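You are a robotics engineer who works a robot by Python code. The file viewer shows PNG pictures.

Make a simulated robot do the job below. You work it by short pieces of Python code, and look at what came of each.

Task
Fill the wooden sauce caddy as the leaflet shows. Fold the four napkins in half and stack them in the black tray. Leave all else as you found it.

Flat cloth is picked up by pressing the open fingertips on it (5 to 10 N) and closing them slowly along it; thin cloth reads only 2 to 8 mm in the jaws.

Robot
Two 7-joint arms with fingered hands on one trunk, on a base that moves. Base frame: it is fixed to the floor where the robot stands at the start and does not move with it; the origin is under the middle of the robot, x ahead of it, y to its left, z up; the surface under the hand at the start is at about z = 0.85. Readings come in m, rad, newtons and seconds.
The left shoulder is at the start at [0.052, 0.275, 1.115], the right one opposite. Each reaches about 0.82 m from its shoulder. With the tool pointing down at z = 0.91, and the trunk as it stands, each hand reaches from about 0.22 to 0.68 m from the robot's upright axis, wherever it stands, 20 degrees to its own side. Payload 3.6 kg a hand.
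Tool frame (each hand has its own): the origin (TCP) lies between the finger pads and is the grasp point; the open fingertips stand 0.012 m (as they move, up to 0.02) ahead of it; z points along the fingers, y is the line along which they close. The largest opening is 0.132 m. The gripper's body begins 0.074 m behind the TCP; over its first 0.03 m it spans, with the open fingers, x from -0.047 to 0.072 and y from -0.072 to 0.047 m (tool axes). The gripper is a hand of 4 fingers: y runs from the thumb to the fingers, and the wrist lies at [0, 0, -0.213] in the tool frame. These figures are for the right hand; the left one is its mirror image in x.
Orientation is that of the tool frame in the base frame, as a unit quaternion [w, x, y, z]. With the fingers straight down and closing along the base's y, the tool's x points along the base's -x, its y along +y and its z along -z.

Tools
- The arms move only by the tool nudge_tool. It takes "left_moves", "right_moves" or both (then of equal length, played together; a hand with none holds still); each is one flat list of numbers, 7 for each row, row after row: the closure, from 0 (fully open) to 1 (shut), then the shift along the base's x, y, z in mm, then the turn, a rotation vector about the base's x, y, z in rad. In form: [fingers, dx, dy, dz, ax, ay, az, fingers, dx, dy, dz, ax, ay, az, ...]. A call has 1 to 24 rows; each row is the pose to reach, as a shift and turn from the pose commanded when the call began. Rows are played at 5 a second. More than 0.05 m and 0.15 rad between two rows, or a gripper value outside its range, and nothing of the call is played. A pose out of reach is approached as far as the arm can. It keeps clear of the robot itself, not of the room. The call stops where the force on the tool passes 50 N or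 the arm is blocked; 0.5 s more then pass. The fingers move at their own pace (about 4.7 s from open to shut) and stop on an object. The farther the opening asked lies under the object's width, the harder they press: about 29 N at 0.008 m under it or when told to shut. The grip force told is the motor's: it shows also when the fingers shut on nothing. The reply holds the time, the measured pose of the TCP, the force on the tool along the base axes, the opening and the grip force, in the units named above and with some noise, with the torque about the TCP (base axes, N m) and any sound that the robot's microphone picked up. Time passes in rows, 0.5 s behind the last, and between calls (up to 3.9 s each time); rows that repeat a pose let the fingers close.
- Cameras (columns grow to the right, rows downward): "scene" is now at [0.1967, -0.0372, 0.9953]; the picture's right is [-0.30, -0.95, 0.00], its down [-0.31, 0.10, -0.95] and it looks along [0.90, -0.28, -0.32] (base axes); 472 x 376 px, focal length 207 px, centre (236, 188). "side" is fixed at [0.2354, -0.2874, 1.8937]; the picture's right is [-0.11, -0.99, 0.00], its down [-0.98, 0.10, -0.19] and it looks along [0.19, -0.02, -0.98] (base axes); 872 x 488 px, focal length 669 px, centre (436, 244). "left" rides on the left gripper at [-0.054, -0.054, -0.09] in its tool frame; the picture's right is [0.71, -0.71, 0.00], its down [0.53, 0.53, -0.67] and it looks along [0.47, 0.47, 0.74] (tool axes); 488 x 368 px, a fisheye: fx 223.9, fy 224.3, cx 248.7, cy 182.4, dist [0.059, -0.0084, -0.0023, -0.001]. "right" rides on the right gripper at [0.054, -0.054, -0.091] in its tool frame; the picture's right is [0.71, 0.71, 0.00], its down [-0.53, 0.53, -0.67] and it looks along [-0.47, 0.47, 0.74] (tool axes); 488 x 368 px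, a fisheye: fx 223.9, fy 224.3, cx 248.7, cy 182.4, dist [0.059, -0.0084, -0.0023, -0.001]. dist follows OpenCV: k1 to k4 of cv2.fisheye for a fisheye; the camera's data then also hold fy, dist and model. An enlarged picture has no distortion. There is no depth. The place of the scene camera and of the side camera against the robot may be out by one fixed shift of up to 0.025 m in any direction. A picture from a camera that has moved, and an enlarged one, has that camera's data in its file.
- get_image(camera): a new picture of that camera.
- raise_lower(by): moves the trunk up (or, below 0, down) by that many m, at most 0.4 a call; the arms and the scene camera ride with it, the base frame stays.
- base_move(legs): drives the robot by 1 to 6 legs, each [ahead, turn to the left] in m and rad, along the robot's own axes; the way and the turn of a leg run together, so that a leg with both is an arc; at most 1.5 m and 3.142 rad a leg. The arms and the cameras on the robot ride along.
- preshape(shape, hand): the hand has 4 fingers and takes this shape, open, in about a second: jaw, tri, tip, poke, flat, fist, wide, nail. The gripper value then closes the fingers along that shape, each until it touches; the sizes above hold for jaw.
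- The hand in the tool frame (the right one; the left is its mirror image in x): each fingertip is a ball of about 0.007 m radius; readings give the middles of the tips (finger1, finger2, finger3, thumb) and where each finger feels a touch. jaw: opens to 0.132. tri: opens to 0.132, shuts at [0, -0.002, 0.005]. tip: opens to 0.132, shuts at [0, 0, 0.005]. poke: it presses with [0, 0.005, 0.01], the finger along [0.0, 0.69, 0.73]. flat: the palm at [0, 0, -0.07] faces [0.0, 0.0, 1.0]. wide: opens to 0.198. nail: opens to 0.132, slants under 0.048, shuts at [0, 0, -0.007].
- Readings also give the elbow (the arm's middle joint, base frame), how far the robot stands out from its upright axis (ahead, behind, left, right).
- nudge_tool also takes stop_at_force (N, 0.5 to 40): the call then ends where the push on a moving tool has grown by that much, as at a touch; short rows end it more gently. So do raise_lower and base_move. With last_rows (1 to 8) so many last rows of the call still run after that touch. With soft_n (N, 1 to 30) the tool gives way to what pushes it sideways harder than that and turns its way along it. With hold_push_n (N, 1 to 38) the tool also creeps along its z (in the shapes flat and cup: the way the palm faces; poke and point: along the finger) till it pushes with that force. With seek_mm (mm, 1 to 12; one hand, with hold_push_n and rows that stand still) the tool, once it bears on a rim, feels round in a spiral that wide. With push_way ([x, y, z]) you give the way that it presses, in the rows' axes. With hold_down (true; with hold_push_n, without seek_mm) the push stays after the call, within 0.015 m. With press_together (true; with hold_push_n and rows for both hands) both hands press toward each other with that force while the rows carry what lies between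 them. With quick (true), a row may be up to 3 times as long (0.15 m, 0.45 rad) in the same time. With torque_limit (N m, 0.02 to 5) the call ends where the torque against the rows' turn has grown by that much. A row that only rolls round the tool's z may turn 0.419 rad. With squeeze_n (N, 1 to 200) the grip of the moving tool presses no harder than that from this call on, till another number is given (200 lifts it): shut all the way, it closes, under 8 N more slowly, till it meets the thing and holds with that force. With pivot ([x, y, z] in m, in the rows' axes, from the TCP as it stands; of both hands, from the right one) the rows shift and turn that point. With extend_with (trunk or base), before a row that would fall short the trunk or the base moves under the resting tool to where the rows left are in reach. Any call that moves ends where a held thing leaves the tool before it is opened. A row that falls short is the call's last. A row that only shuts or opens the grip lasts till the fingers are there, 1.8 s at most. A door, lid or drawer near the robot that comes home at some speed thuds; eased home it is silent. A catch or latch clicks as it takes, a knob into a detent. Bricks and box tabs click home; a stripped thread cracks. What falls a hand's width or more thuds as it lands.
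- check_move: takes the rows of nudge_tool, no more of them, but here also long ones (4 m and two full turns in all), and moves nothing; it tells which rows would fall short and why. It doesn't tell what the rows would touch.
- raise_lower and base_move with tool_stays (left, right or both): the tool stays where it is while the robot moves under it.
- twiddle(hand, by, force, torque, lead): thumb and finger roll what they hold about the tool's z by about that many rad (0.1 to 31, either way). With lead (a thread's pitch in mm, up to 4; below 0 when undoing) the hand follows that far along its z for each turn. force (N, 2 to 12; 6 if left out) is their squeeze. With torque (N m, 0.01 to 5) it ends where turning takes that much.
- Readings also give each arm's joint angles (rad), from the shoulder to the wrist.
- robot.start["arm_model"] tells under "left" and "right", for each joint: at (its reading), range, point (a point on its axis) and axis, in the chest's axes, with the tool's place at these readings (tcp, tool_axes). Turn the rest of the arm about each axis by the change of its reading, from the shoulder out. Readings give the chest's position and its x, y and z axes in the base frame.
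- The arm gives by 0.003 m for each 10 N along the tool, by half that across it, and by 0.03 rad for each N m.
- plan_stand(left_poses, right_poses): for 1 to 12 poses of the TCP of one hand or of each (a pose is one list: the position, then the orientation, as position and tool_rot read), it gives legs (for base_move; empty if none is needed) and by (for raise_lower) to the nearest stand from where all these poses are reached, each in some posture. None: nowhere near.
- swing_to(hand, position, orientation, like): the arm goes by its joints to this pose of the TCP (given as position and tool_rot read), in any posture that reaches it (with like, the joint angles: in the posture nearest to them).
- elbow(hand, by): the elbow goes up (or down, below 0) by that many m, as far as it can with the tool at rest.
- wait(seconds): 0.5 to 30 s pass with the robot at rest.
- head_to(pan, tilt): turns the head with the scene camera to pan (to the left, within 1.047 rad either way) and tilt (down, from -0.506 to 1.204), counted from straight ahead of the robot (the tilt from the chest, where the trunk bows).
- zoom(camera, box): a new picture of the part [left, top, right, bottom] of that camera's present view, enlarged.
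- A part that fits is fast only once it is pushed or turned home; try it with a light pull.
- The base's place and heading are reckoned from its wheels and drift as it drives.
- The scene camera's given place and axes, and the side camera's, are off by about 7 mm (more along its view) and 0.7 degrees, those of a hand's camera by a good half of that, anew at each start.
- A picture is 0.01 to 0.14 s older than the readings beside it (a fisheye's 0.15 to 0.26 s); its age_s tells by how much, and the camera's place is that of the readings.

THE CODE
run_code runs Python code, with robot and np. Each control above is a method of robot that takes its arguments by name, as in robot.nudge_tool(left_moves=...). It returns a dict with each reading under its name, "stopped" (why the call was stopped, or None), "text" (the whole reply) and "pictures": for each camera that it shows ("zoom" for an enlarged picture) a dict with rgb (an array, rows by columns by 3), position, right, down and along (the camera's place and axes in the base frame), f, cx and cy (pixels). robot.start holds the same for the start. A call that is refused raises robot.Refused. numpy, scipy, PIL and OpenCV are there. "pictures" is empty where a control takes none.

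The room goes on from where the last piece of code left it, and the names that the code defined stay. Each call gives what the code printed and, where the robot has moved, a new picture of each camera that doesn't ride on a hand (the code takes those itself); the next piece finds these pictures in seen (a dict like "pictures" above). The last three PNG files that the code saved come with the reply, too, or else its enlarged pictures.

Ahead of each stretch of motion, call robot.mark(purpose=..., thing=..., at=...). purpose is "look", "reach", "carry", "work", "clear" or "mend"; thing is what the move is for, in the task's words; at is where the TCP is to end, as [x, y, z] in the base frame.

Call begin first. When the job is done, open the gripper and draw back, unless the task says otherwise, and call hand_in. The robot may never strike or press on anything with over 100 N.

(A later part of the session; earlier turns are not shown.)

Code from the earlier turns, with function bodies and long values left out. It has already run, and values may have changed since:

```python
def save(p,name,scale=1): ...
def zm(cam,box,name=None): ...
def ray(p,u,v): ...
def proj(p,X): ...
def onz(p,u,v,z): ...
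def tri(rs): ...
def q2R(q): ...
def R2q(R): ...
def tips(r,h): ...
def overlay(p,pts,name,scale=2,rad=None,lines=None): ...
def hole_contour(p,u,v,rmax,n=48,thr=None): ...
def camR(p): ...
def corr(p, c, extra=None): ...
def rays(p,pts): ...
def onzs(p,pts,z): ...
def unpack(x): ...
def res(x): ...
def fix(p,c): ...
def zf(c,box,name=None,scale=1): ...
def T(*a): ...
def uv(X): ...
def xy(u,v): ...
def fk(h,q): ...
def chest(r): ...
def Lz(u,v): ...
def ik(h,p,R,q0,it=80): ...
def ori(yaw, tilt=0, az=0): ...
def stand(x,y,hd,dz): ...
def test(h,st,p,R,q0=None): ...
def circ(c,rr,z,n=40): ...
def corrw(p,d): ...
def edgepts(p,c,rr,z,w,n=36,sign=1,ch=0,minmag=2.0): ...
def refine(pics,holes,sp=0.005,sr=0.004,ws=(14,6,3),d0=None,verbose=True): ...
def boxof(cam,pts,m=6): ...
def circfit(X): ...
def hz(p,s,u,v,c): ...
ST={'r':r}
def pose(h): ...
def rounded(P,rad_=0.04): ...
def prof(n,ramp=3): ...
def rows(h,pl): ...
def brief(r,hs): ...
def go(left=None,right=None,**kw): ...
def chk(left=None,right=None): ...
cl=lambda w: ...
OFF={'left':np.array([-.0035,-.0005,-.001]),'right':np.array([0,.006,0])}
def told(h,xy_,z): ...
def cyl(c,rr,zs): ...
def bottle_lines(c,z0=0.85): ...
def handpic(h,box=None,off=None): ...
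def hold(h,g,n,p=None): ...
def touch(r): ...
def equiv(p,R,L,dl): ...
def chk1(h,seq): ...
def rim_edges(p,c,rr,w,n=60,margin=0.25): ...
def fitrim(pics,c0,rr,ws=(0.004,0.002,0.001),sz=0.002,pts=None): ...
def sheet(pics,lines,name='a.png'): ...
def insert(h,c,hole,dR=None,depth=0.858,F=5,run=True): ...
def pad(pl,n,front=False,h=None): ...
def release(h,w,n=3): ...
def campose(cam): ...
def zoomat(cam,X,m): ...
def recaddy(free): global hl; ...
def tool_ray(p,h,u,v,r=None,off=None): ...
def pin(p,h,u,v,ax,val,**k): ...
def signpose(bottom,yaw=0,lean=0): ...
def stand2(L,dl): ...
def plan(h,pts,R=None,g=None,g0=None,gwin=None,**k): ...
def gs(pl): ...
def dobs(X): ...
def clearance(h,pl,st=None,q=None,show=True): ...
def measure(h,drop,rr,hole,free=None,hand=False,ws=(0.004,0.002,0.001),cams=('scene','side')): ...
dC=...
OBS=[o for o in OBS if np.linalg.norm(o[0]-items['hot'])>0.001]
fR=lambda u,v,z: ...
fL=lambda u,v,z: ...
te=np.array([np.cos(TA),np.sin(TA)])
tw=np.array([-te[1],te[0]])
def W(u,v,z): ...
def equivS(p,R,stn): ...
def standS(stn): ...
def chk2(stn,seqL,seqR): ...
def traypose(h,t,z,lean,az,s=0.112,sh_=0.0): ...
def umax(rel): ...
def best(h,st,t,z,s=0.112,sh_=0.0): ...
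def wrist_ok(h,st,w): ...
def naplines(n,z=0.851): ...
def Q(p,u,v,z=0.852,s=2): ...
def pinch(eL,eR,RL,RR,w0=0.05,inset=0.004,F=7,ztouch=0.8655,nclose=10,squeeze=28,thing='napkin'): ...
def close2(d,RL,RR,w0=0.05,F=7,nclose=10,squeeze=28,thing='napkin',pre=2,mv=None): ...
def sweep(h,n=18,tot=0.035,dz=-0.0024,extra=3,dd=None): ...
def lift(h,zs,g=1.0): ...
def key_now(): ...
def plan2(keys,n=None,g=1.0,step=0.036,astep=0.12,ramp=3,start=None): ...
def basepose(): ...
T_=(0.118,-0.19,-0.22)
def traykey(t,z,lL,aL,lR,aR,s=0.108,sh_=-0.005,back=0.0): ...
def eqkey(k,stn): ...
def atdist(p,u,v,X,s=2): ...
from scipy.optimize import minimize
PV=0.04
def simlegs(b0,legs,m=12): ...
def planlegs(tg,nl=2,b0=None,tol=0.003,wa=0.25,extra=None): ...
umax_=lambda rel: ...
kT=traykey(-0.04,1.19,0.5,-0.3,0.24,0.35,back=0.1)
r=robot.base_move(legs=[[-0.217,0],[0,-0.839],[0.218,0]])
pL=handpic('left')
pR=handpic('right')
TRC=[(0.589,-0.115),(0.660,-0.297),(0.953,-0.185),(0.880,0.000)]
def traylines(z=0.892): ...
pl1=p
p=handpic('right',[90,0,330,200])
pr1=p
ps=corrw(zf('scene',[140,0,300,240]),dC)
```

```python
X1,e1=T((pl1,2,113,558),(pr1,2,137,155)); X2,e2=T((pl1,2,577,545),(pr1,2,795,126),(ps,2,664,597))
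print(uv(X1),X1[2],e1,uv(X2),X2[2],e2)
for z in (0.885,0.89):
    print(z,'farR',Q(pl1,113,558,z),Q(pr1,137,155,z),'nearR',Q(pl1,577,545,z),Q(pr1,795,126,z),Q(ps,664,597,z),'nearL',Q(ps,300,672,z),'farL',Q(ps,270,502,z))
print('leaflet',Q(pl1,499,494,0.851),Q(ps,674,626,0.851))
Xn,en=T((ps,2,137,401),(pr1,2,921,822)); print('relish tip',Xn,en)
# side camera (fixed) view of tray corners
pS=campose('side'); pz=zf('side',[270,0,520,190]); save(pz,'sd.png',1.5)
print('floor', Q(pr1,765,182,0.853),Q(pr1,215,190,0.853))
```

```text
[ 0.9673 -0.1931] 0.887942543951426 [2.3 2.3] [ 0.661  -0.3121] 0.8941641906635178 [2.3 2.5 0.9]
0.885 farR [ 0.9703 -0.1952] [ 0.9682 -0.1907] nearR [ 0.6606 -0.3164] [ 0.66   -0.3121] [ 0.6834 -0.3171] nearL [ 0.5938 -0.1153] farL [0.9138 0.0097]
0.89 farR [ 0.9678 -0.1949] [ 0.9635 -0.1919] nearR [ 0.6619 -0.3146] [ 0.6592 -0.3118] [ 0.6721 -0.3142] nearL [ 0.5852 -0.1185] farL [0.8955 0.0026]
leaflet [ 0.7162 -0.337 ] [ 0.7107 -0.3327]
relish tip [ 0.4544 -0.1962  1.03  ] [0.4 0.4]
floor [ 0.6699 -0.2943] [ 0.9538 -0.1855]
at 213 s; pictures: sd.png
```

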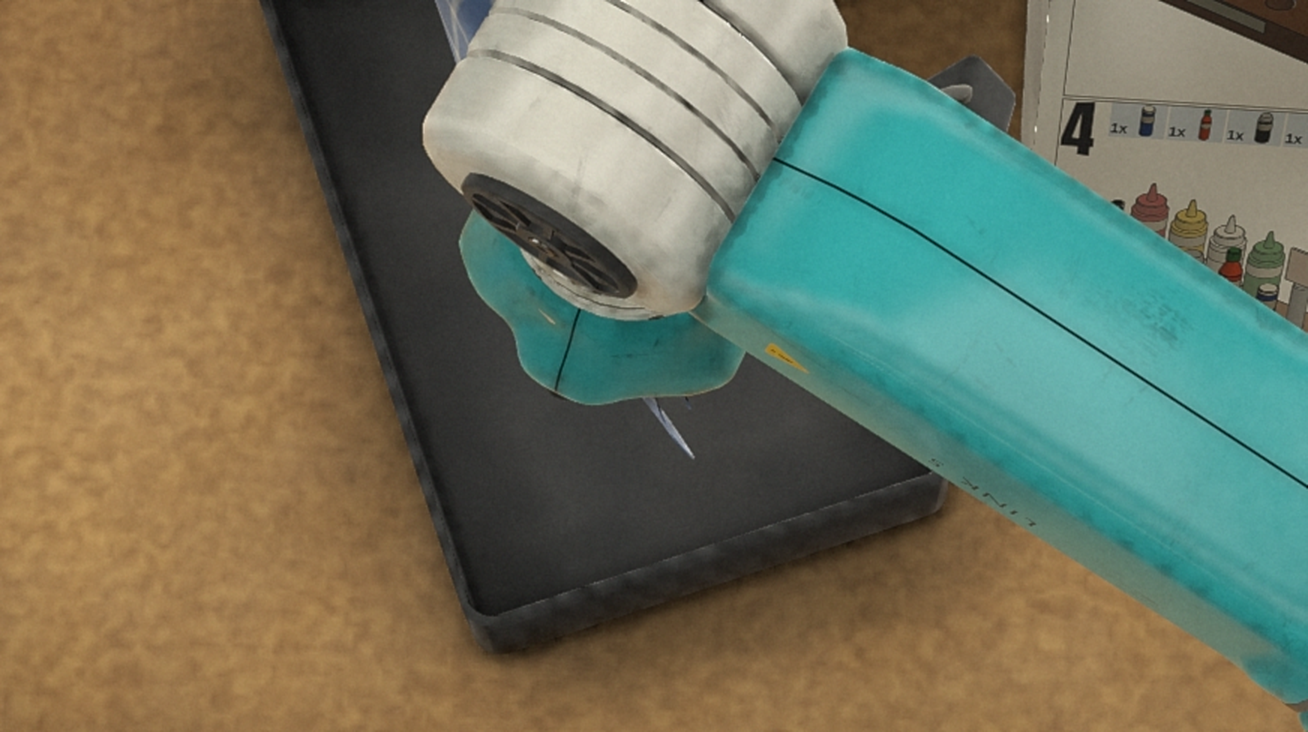

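```python
TC=np.array([0.7755,-0.156]); TRC=[(0.585,-0.1185),(0.661,-0.3125),(0.966,-0.193),(0.890,0.001)]
OBS0=list(OBS); OBS=[(c+np.array([0.0036,-0.007]),r_,z) for c,r_,z in OBS0]
# leaflet top-left corner: on the vertical plane v=-0.335
o,dd=ray(ps,666/2,222/2); 
for vv in (-0.33,-0.34):
    t=(vv-uv(o)[1])/(uv(o+dd)[1]-uv(o)[1]); X=o+t*dd; print(uv(X),X[2])
st=chest(ST['r']); print(basepose())
for t,z in((-0.066,1.0),(-0.03,0.955),(-0.062,0.95),(-0.02,0.91),(0.03,0.875),(0.05,0.875)):
    print(t,z,best('left',st,t,z,s=0.1065,sh_=-0.008),best('right',st,t,z,s=0.1065,sh_=-0.008))
```

```text
[ 0.8242 -0.33  ] 1.108173526484232
[ 0.8723 -0.34  ] 1.1136193074726437
[ 0.1228 -0.196  -0.2131]
-0.066 1.0 (0.64, -0.4) (0.2, 0.35)
-0.03 0.955 (0.52, -0.3) (0.2, 0.5)
-0.062 0.95 (0.64, -0.35) (0.2, 0.35)
-0.02 0.91 (0.52, -0.3) (0.2, 0.55)
0.03 0.875 (0.4, -0.25) (0.32, 0.75)
0.05 0.875 (0.32, -0.25) (0.36, 0.8)
at 213 s; pictures: none, as the robot has not moved
```

```python
S_=0.1065; SH=-0.008
def tk(t,z,lL,aL,lR,aR,back=0.0,s=None,sh_=None): return traykey(t,z,lL,aL,lR,aR,s=S_ if s is None else s,sh_=SH if sh_ is None else sh_,back=back)
keys=[tk(-0.062,1.09,0.66,-0.38,0.24,0.35,back=0.02),tk(-0.068,1.008,0.67,-0.38,0.24,0.35)]
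pl_,pr_=plan2(keys,n=13)
ok=chk(pl_,pr_); print(clearance('left',pl_,show=False)[1],clearance('right',pr_,show=False)[1])
if ok:
    robot.mark(purpose='carry',thing='blue napkin',at=[float(x) for x in pl_[-1][1]])
    r=go(pl_,pr_)
    def look3(hb=None,sb=[140,80,310,250]):
        global pL,pR,ps
        pL=handpic('left'); overlay(pL,None,'hl.png',2)
        pR=handpic('right'); overlay(pR,None,'hr.png',2)
        ps=corrw(zf('scene',sb),dC); save(ps,'sc.png',2)
    look3()
```

```text
every row is in reach
[0.2593 0.2919 0.3614 0.1298] [0.1647 0.155  0.2467 0.1882]
left t 216.4 pos [0.8592, -0.305, 1.0074] zdir [ 0.537 -0.309 -0.785] yaw -0.547 F [-1.4, -0.5, 0.3] w 0.0 grip 24.9 q [1.59, 0.531, -1.538, 0.75, -1.628, 0.824, -1.122]
right t 216.4 pos [0.6548, -0.3562, 1.0083] zdir [ 0.231  0.047 -0.972] yaw 1.002 F [0.7, 0.2, -0.4] w 0.0085 grip 25.5 q [1.703, 0.138, -1.3, 0.768, -1.595, 1.361, 1.166]
left joints allow a turn about the tool's z of: [1.745, -4.014]
right joints allow a turn about the tool's z of: [1.745, -4.189]
at 217 s; pictures: scene, side, hl.png, hr.png, sc.png
```

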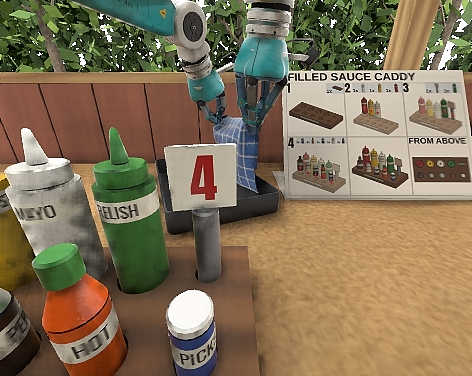

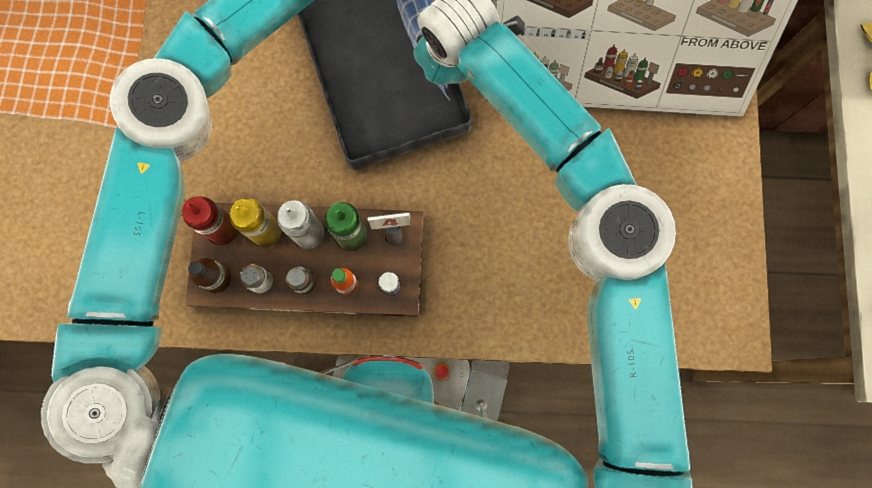

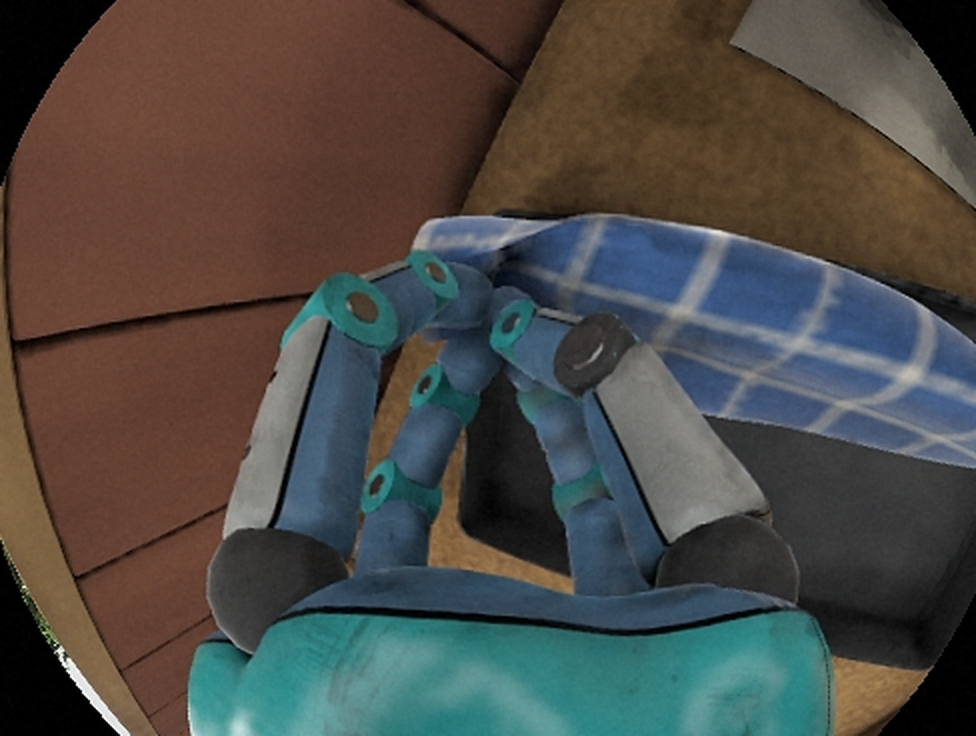

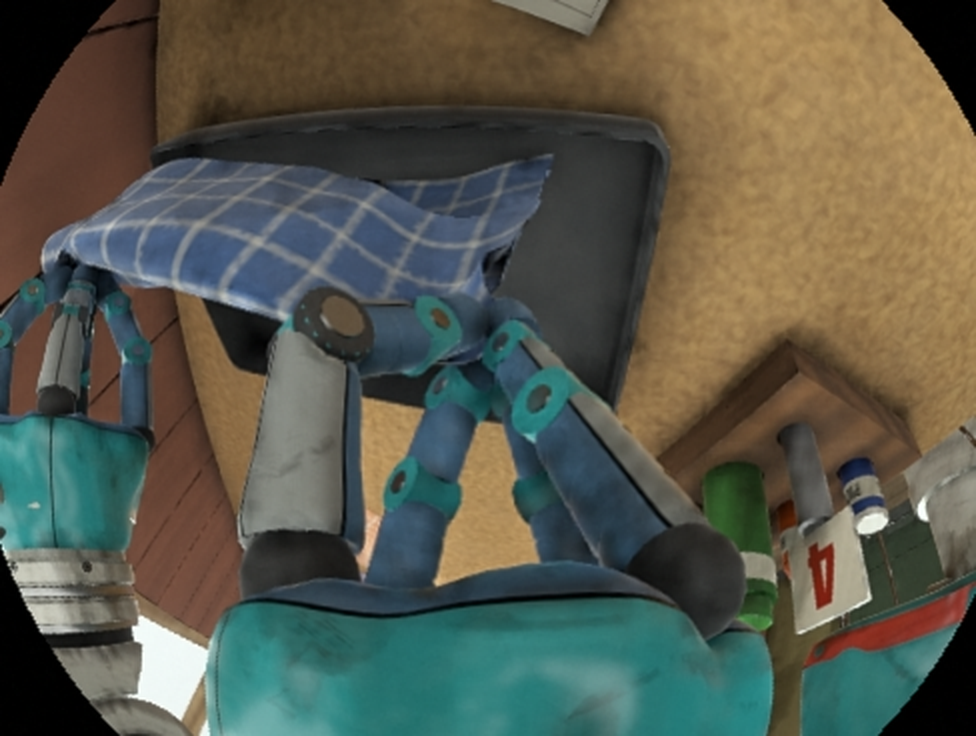

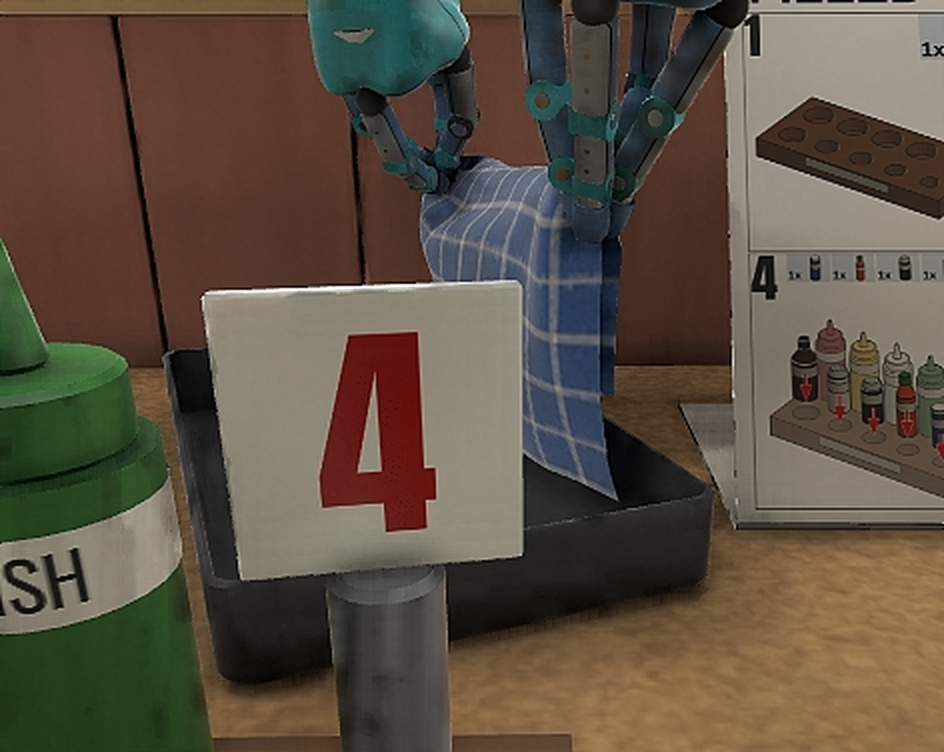

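```python
keys=[tk(-0.066,0.992,0.67,-0.38,0.24,0.35),tk(-0.042,0.964,0.66,-0.37,0.24,0.37),tk(-0.052,0.952,0.66,-0.37,0.24,0.37),tk(-0.066,0.946,0.67,-0.37,0.24,0.37)]
pl_,pr_=plan2(keys,n=12,ramp=2)
ok=chk(pl_,pr_)
if ok:
    robot.mark(purpose='work',thing='blue napkin',at=[float(x) for x in pl_[-1][1]])
    r=go(pl_,pr_); look3(sb=[170,110,300,240])
```

```text
every row is in reach
left t 219.4 pos [0.8584, -0.3035, 0.9462] zdir [ 0.541 -0.304 -0.784] yaw -0.548 F [-2.0, -0.9, 0.3] w 0.0 grip 24.9 q [1.501, 0.478, -1.566, 0.707, -1.676, 0.731, -1.105]
right t 219.4 pos [0.6527, -0.355, 0.9458] zdir [ 0.231  0.058 -0.971] yaw 1.002 F [1.5, 0.4, -0.6] w 0.0085 grip 24.7 q [1.604, 0.113, -1.349, 0.78, -1.639, 1.262, 1.182]
left joints allow a turn about the tool's z of: [1.92, -4.189]
right joints allow a turn about the tool's z of: [1.745, -4.189]
at 220 s; pictures: scene, side, hl.png, hr.png, sc.png
```

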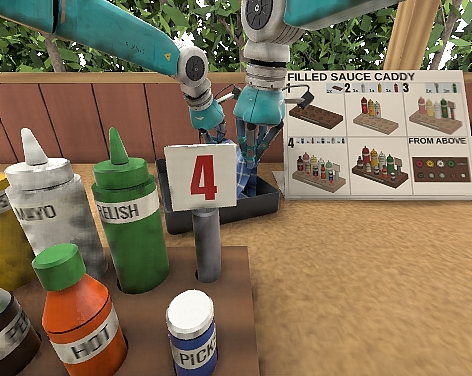

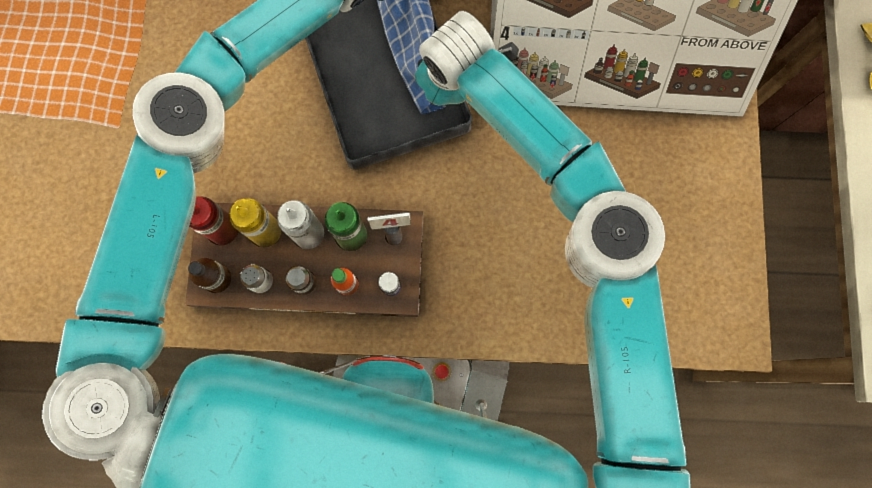

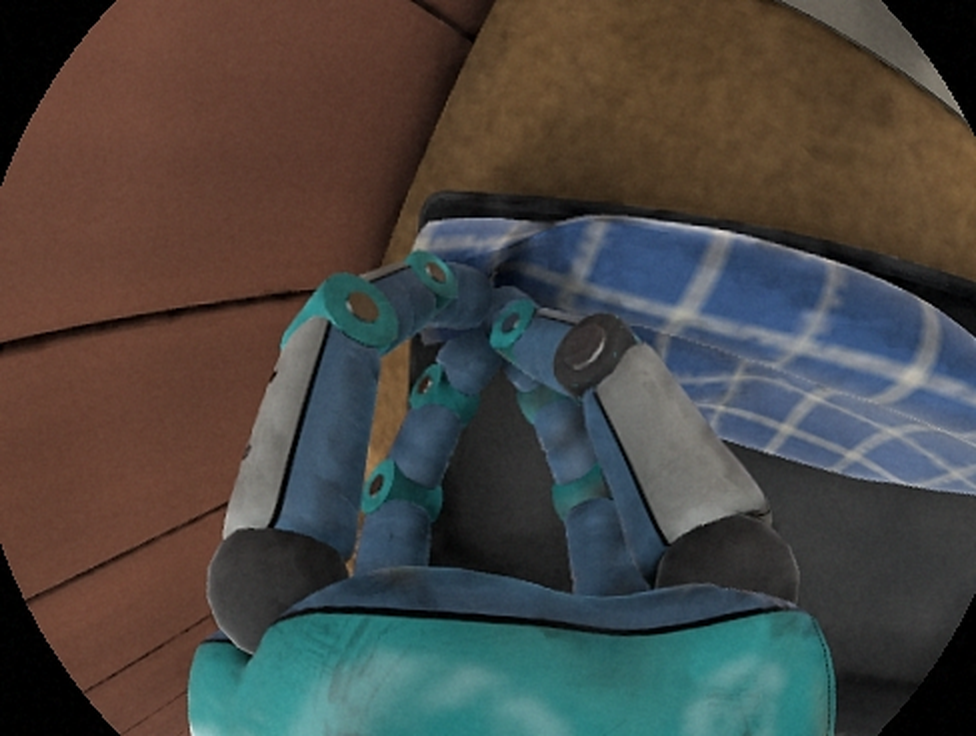

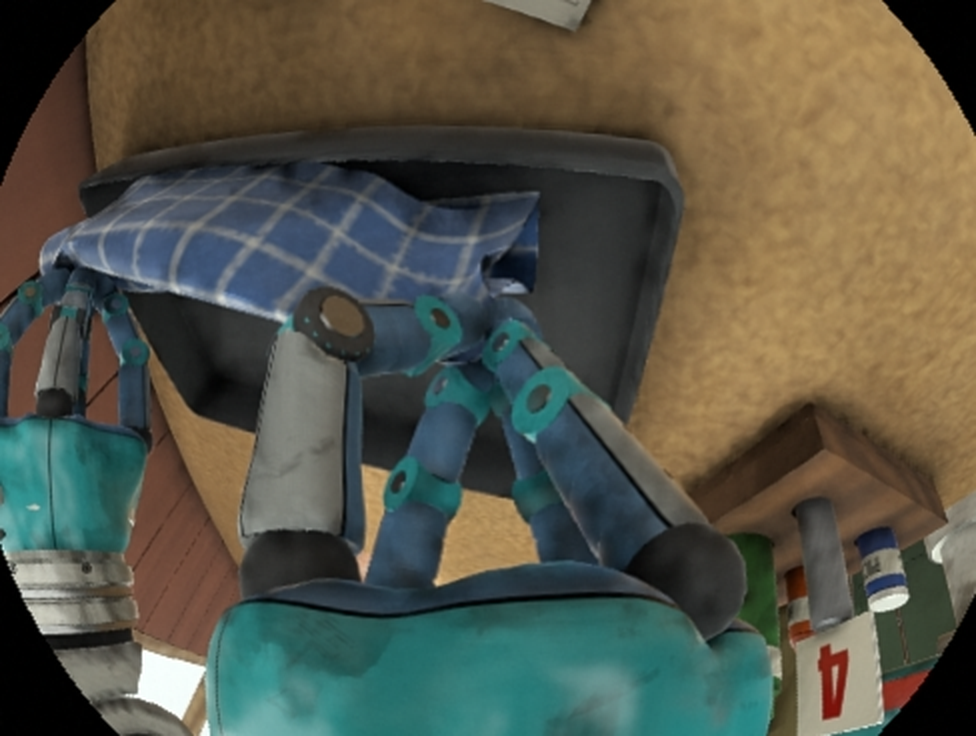

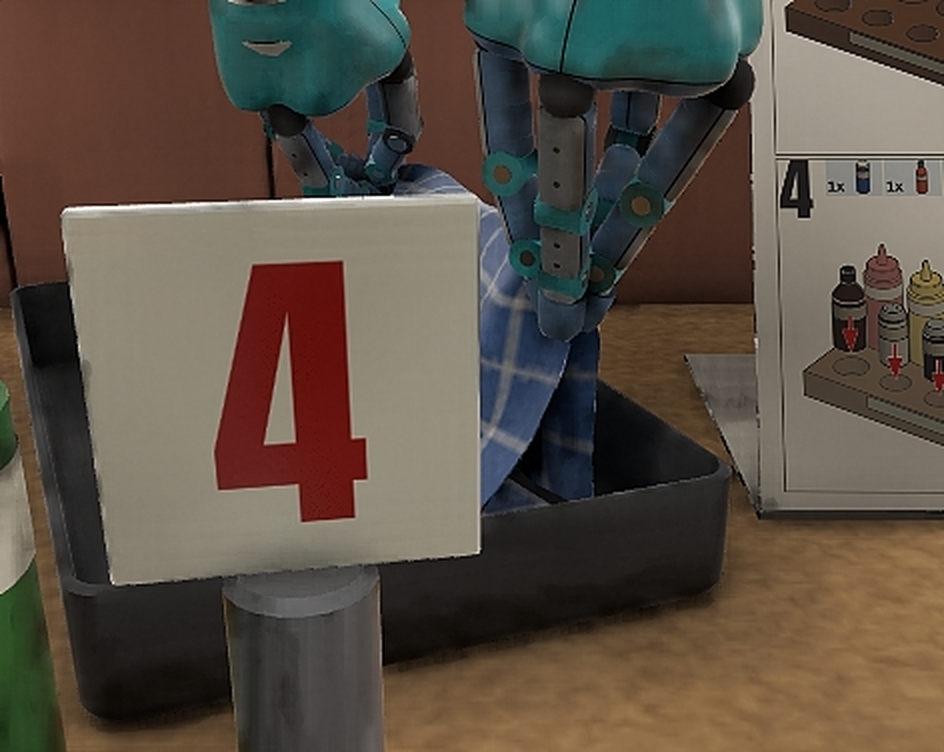

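```python
pR=handpic('right',[170,55,300,175]); save(pR,'hr.png',2)
pR2=handpic('right',[30,50,200,170]); save(pR2,'hr2.png',2)
pz=zf('side',[340,0,500,130]); save(pz,'sd.png',1.3)
def st_(X): 
    q=uv(X)-TC; return np.array([q@te,q@tw]).round(4)
```

```text
at 220 s; pictures: hr.png, hr2.png, sd.png
```

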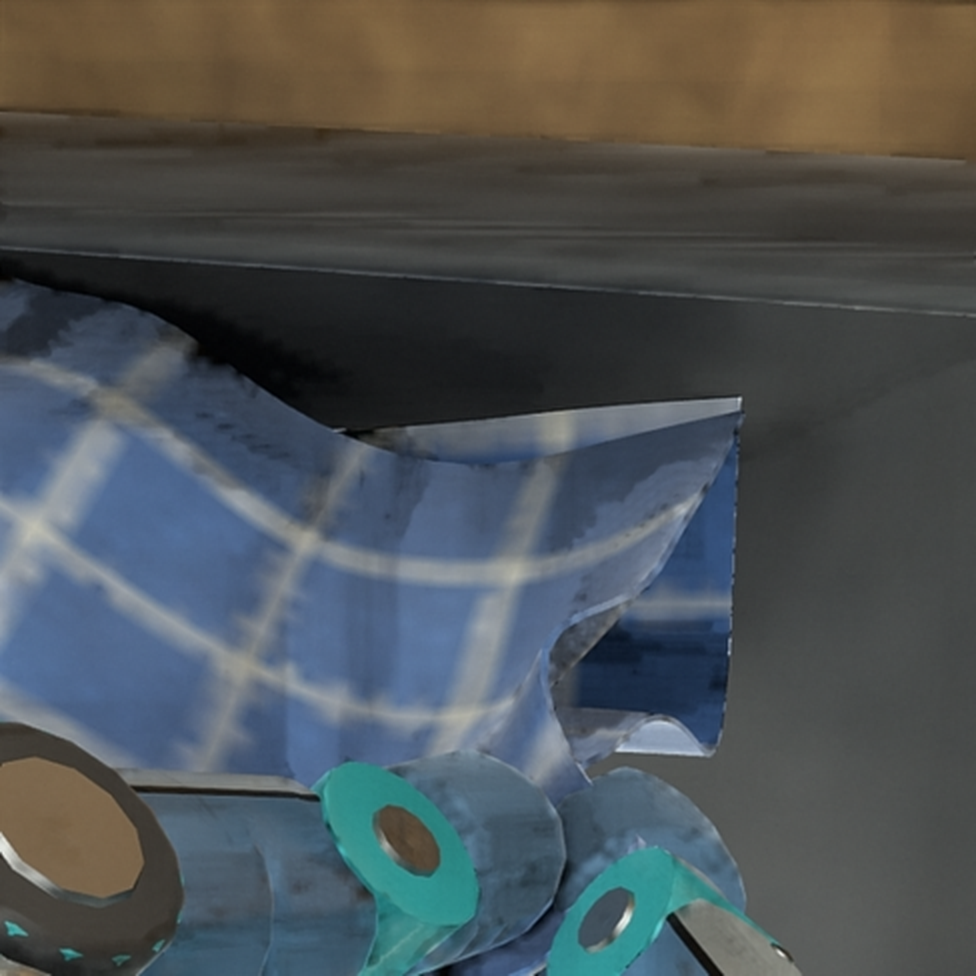

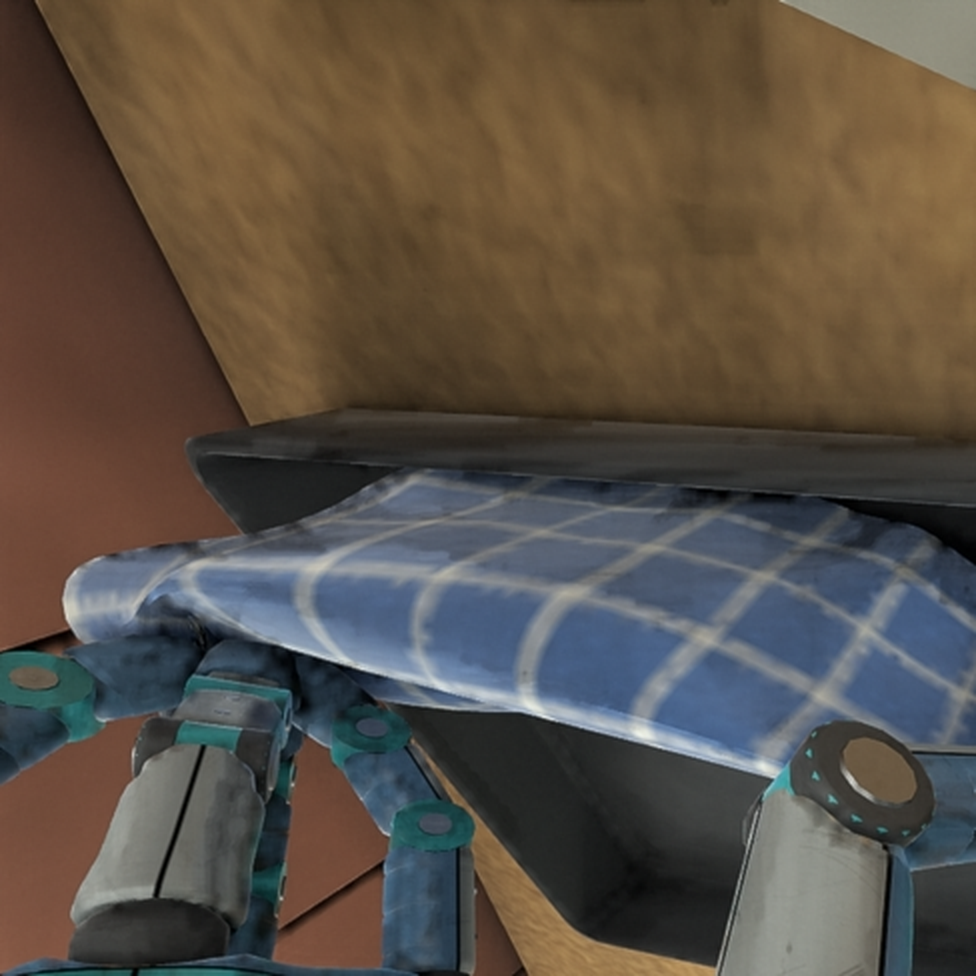

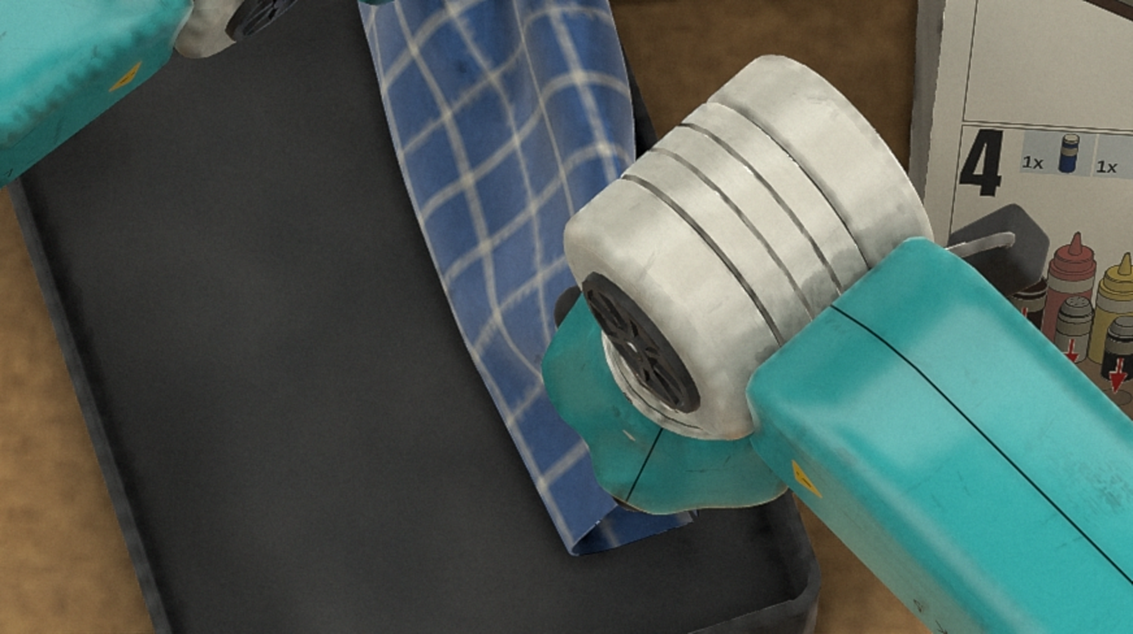

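```python
print(st_(onz(pR,742/2,398/2,0.855)),st_(onz(pR,715/2,750/2,0.86)))
keys=[tk(-0.045,0.937,0.6,-0.35,0.24,0.45),tk(-0.005,0.905,0.5,-0.3,0.28,0.62),tk(0.022,0.880,0.44,-0.27,0.33,0.73)]
pl_,pr_=plan2(keys,n=10,ramp=2)
ok=chk(pl_,pr_); print(clearance('left',pl_,show=False)[1],clearance('right',pr_,show=False)[1])
if ok:
    robot.mark(purpose='work',thing='blue napkin',at=[float(x) for x in pl_[-1][1]])
    r=go(pl_,pr_)
    pL=handpic('left'); save(pL,'hl.png',2)
    pR=handpic('right'); save(pR,'hr.png',2)
    pz=zf('side',[300,0,480,170]); save(pz,'sd.png',1.3)
```

```text
[-0.1102 -0.0785] [-0.1102 -0.0322]
every row is in reach
[0.2213 0.2836 0.322  0.0782] [0.0871 0.1029 0.1742 0.0666]
left t 222.4 pos [0.8384, -0.2163, 0.8796] zdir [ 0.39  -0.175 -0.904] yaw -0.546 F [-1.3, -0.4, 0.5] w 0.0 grip 25.0 q [1.407, 0.599, -1.576, 0.798, -1.597, 0.862, -1.216]
right t 222.4 pos [0.6328, -0.268, 0.88] zdir [ 0.269  0.175 -0.947] yaw 0.996 F [1.0, 0.2, -0.4] w 0.0085 grip 25.0 q [1.504, -0.023, -1.386, 0.796, -1.707, 1.073, 1.319]
left joints allow a turn about the tool's z of: [1.745, -4.189]
right joints allow a turn about the tool's z of: [1.745, -4.189]
at 222 s; pictures: scene, side, hl.png, hr.png, sd.png
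```

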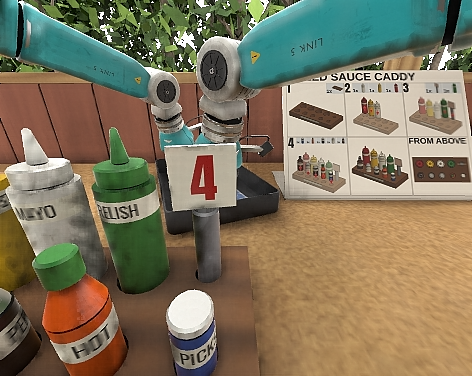

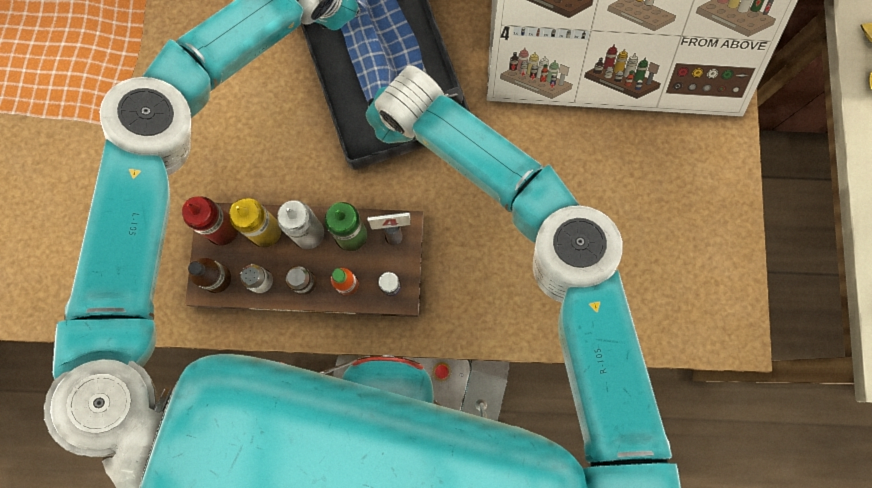

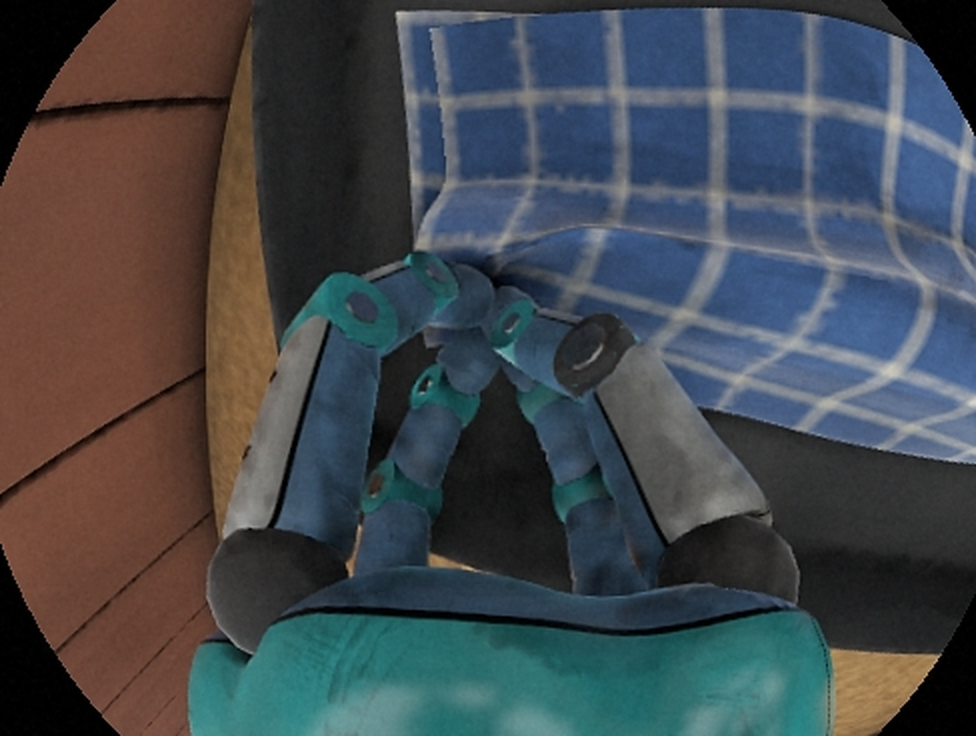

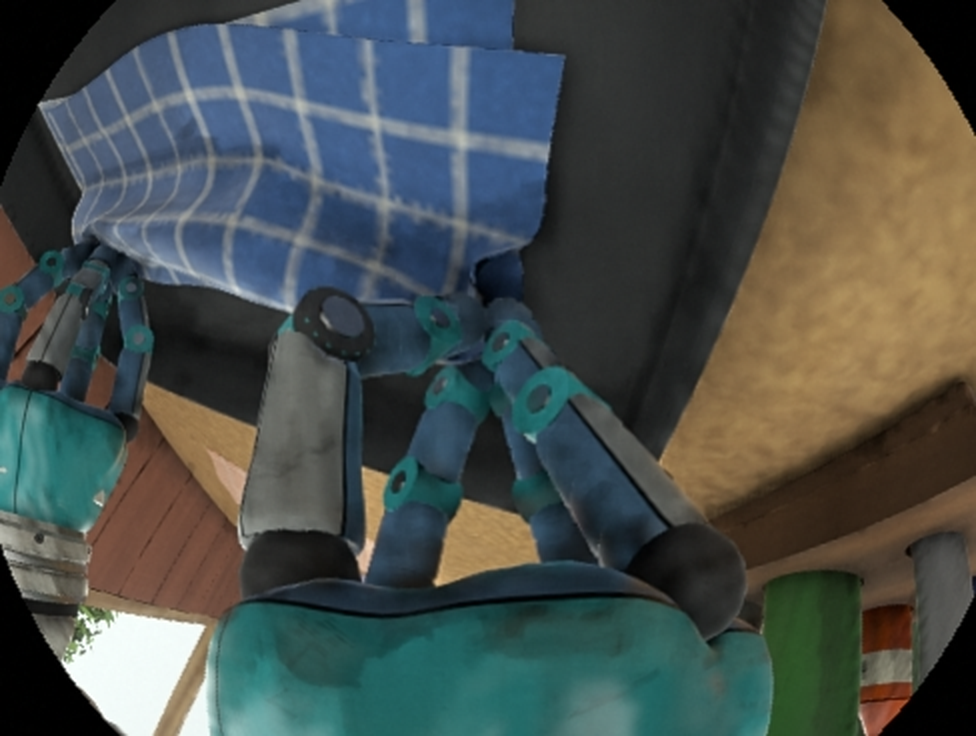

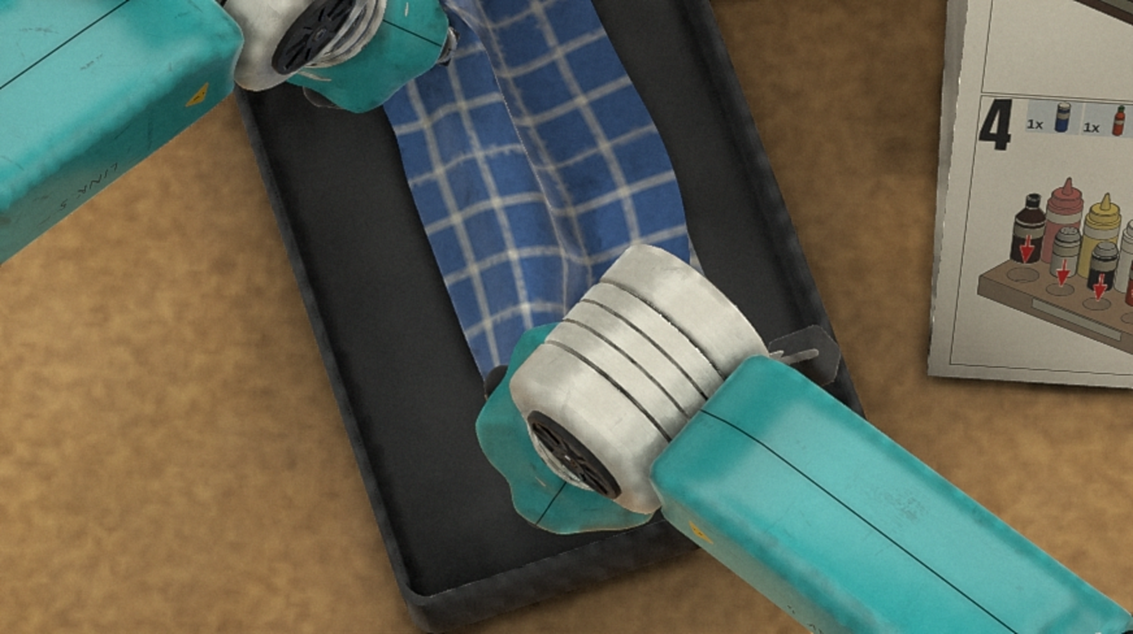

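```python
pRz=handpic('right',[120,0,320,160]); save(pRz,'hr.png',2)
for nm,p,u,v in(('top near',pR,564,56),('bottom near edge',pR,513,25),('top mid',pR,200,25),('far top',pL,432,28),('far bottom',pL,397,12),('fold L',pL,720,412),('fold L2',pL,960,463)):
    print(nm,st_(onz(p,u/2,v/2,0.857)))
print(st_(pose('left')[0]+OFF['left']),st_(pose('right')[0]+OFF['right']))
```

```text
top near [-0.1227 -0.0481]
bottom near edge [-0.1119 -0.0542]
top mid [-0.0207 -0.0647]
far top [ 0.1302 -0.0581]
far bottom [ 0.1419 -0.0644]
fold L [0.0364 0.0423]
fold L2 [-0.0542  0.0432]
[0.0986 0.0229] [-0.1147  0.0229]
at 222 s; pictures: hr.png
```

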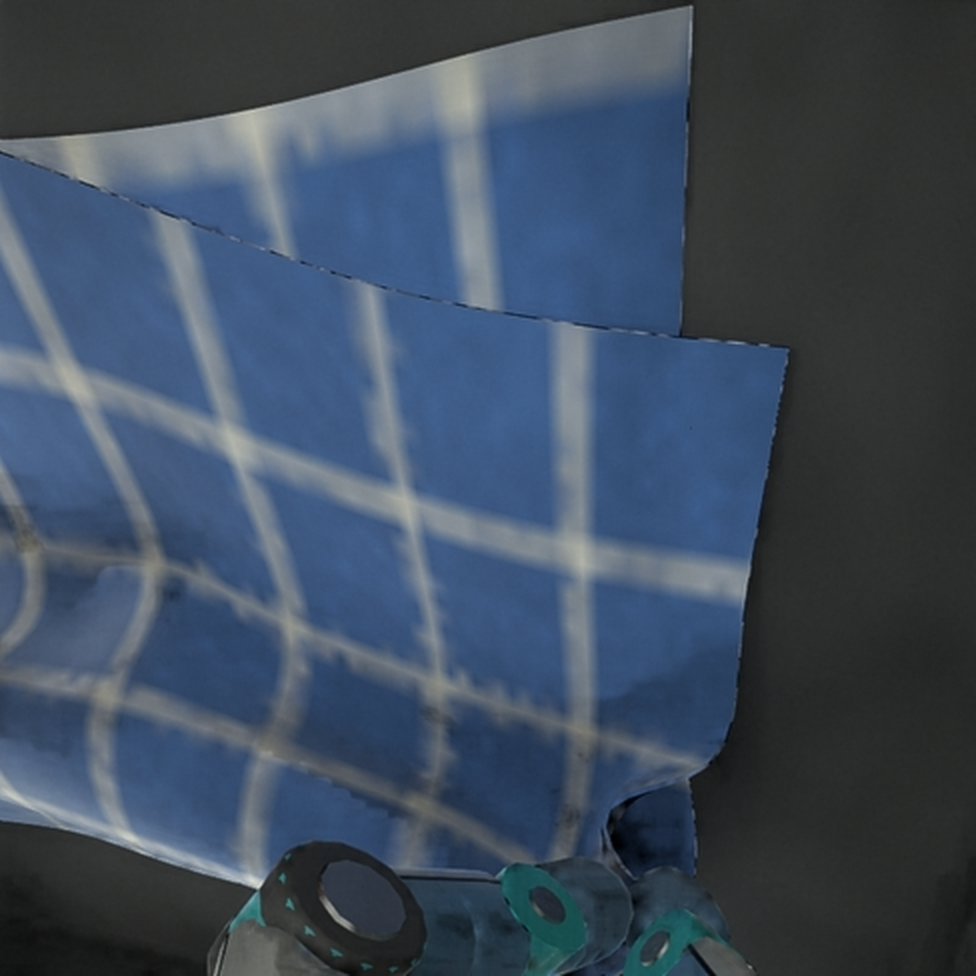

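```python
kA=tk(0.024,0.876,0.44,-0.27,0.33,0.73); kB=tk(0.002,0.875,0.44,-0.27,0.30,0.7)
pl_,pr_=plan2([(kA[0],kA[1],kB[2],kB[3])],n=4,ramp=1)
go_=cl(0.026)
pl_+= [(go_,pl_[-1][1]+np.array([0,0,0.001*i]),pl_[-1][2]) for i in range(1,6)]
pr_+= [(go_,pr_[-1][1]+np.array([0,0,0.001*i]),pr_[-1][2]) for i in range(1,6)]
print(gs(pl_),gs(pr_))
if chk(pl_,pr_):
    robot.mark(purpose='work',thing='blue napkin',at=[float(x) for x in pl_[-1][1]])
    r=go(pl_,pr_)
    pL=handpic('left'); save(pL,'hl.png',2)
    pR=handpic('right'); save(pR,'hr.png',2)
    pz=zf('side',[300,0,480,170]); save(pz,'sd.png',1.3)
```

```text
[1.0, 1.0, 1.0, 1.0, 0.8, 0.8, 0.8, 0.8, 0.8] [1.0, 1.0, 1.0, 1.0, 0.8, 0.8, 0.8, 0.8, 0.8]
every row is in reach
left t 224.7 pos [0.8382, -0.2158, 0.8816] zdir [ 0.394 -0.164 -0.904] yaw -0.537 F [-0.4, -0.3, 0.3] w 0.0254 grip 0.0 q [1.414, 0.599, -1.583, 0.801, -1.604, 0.873, -1.199]
right t 224.7 pos [0.6375, -0.2889, 0.8806] zdir [ 0.256  0.159 -0.954] yaw 1.0 F [-0.1, 0.0, -0.4] w 0.0246 grip 0.1 q [1.501, 0.002, -1.381, 0.778, -1.688, 1.096, 1.269]
left joints allow a turn about the tool's z of: [1.745, -4.189]
right joints allow a turn about the tool's z of: [1.745, -4.189]
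at 225 s; pictures: scene, side, hl.png, hr.png, sd.png
```

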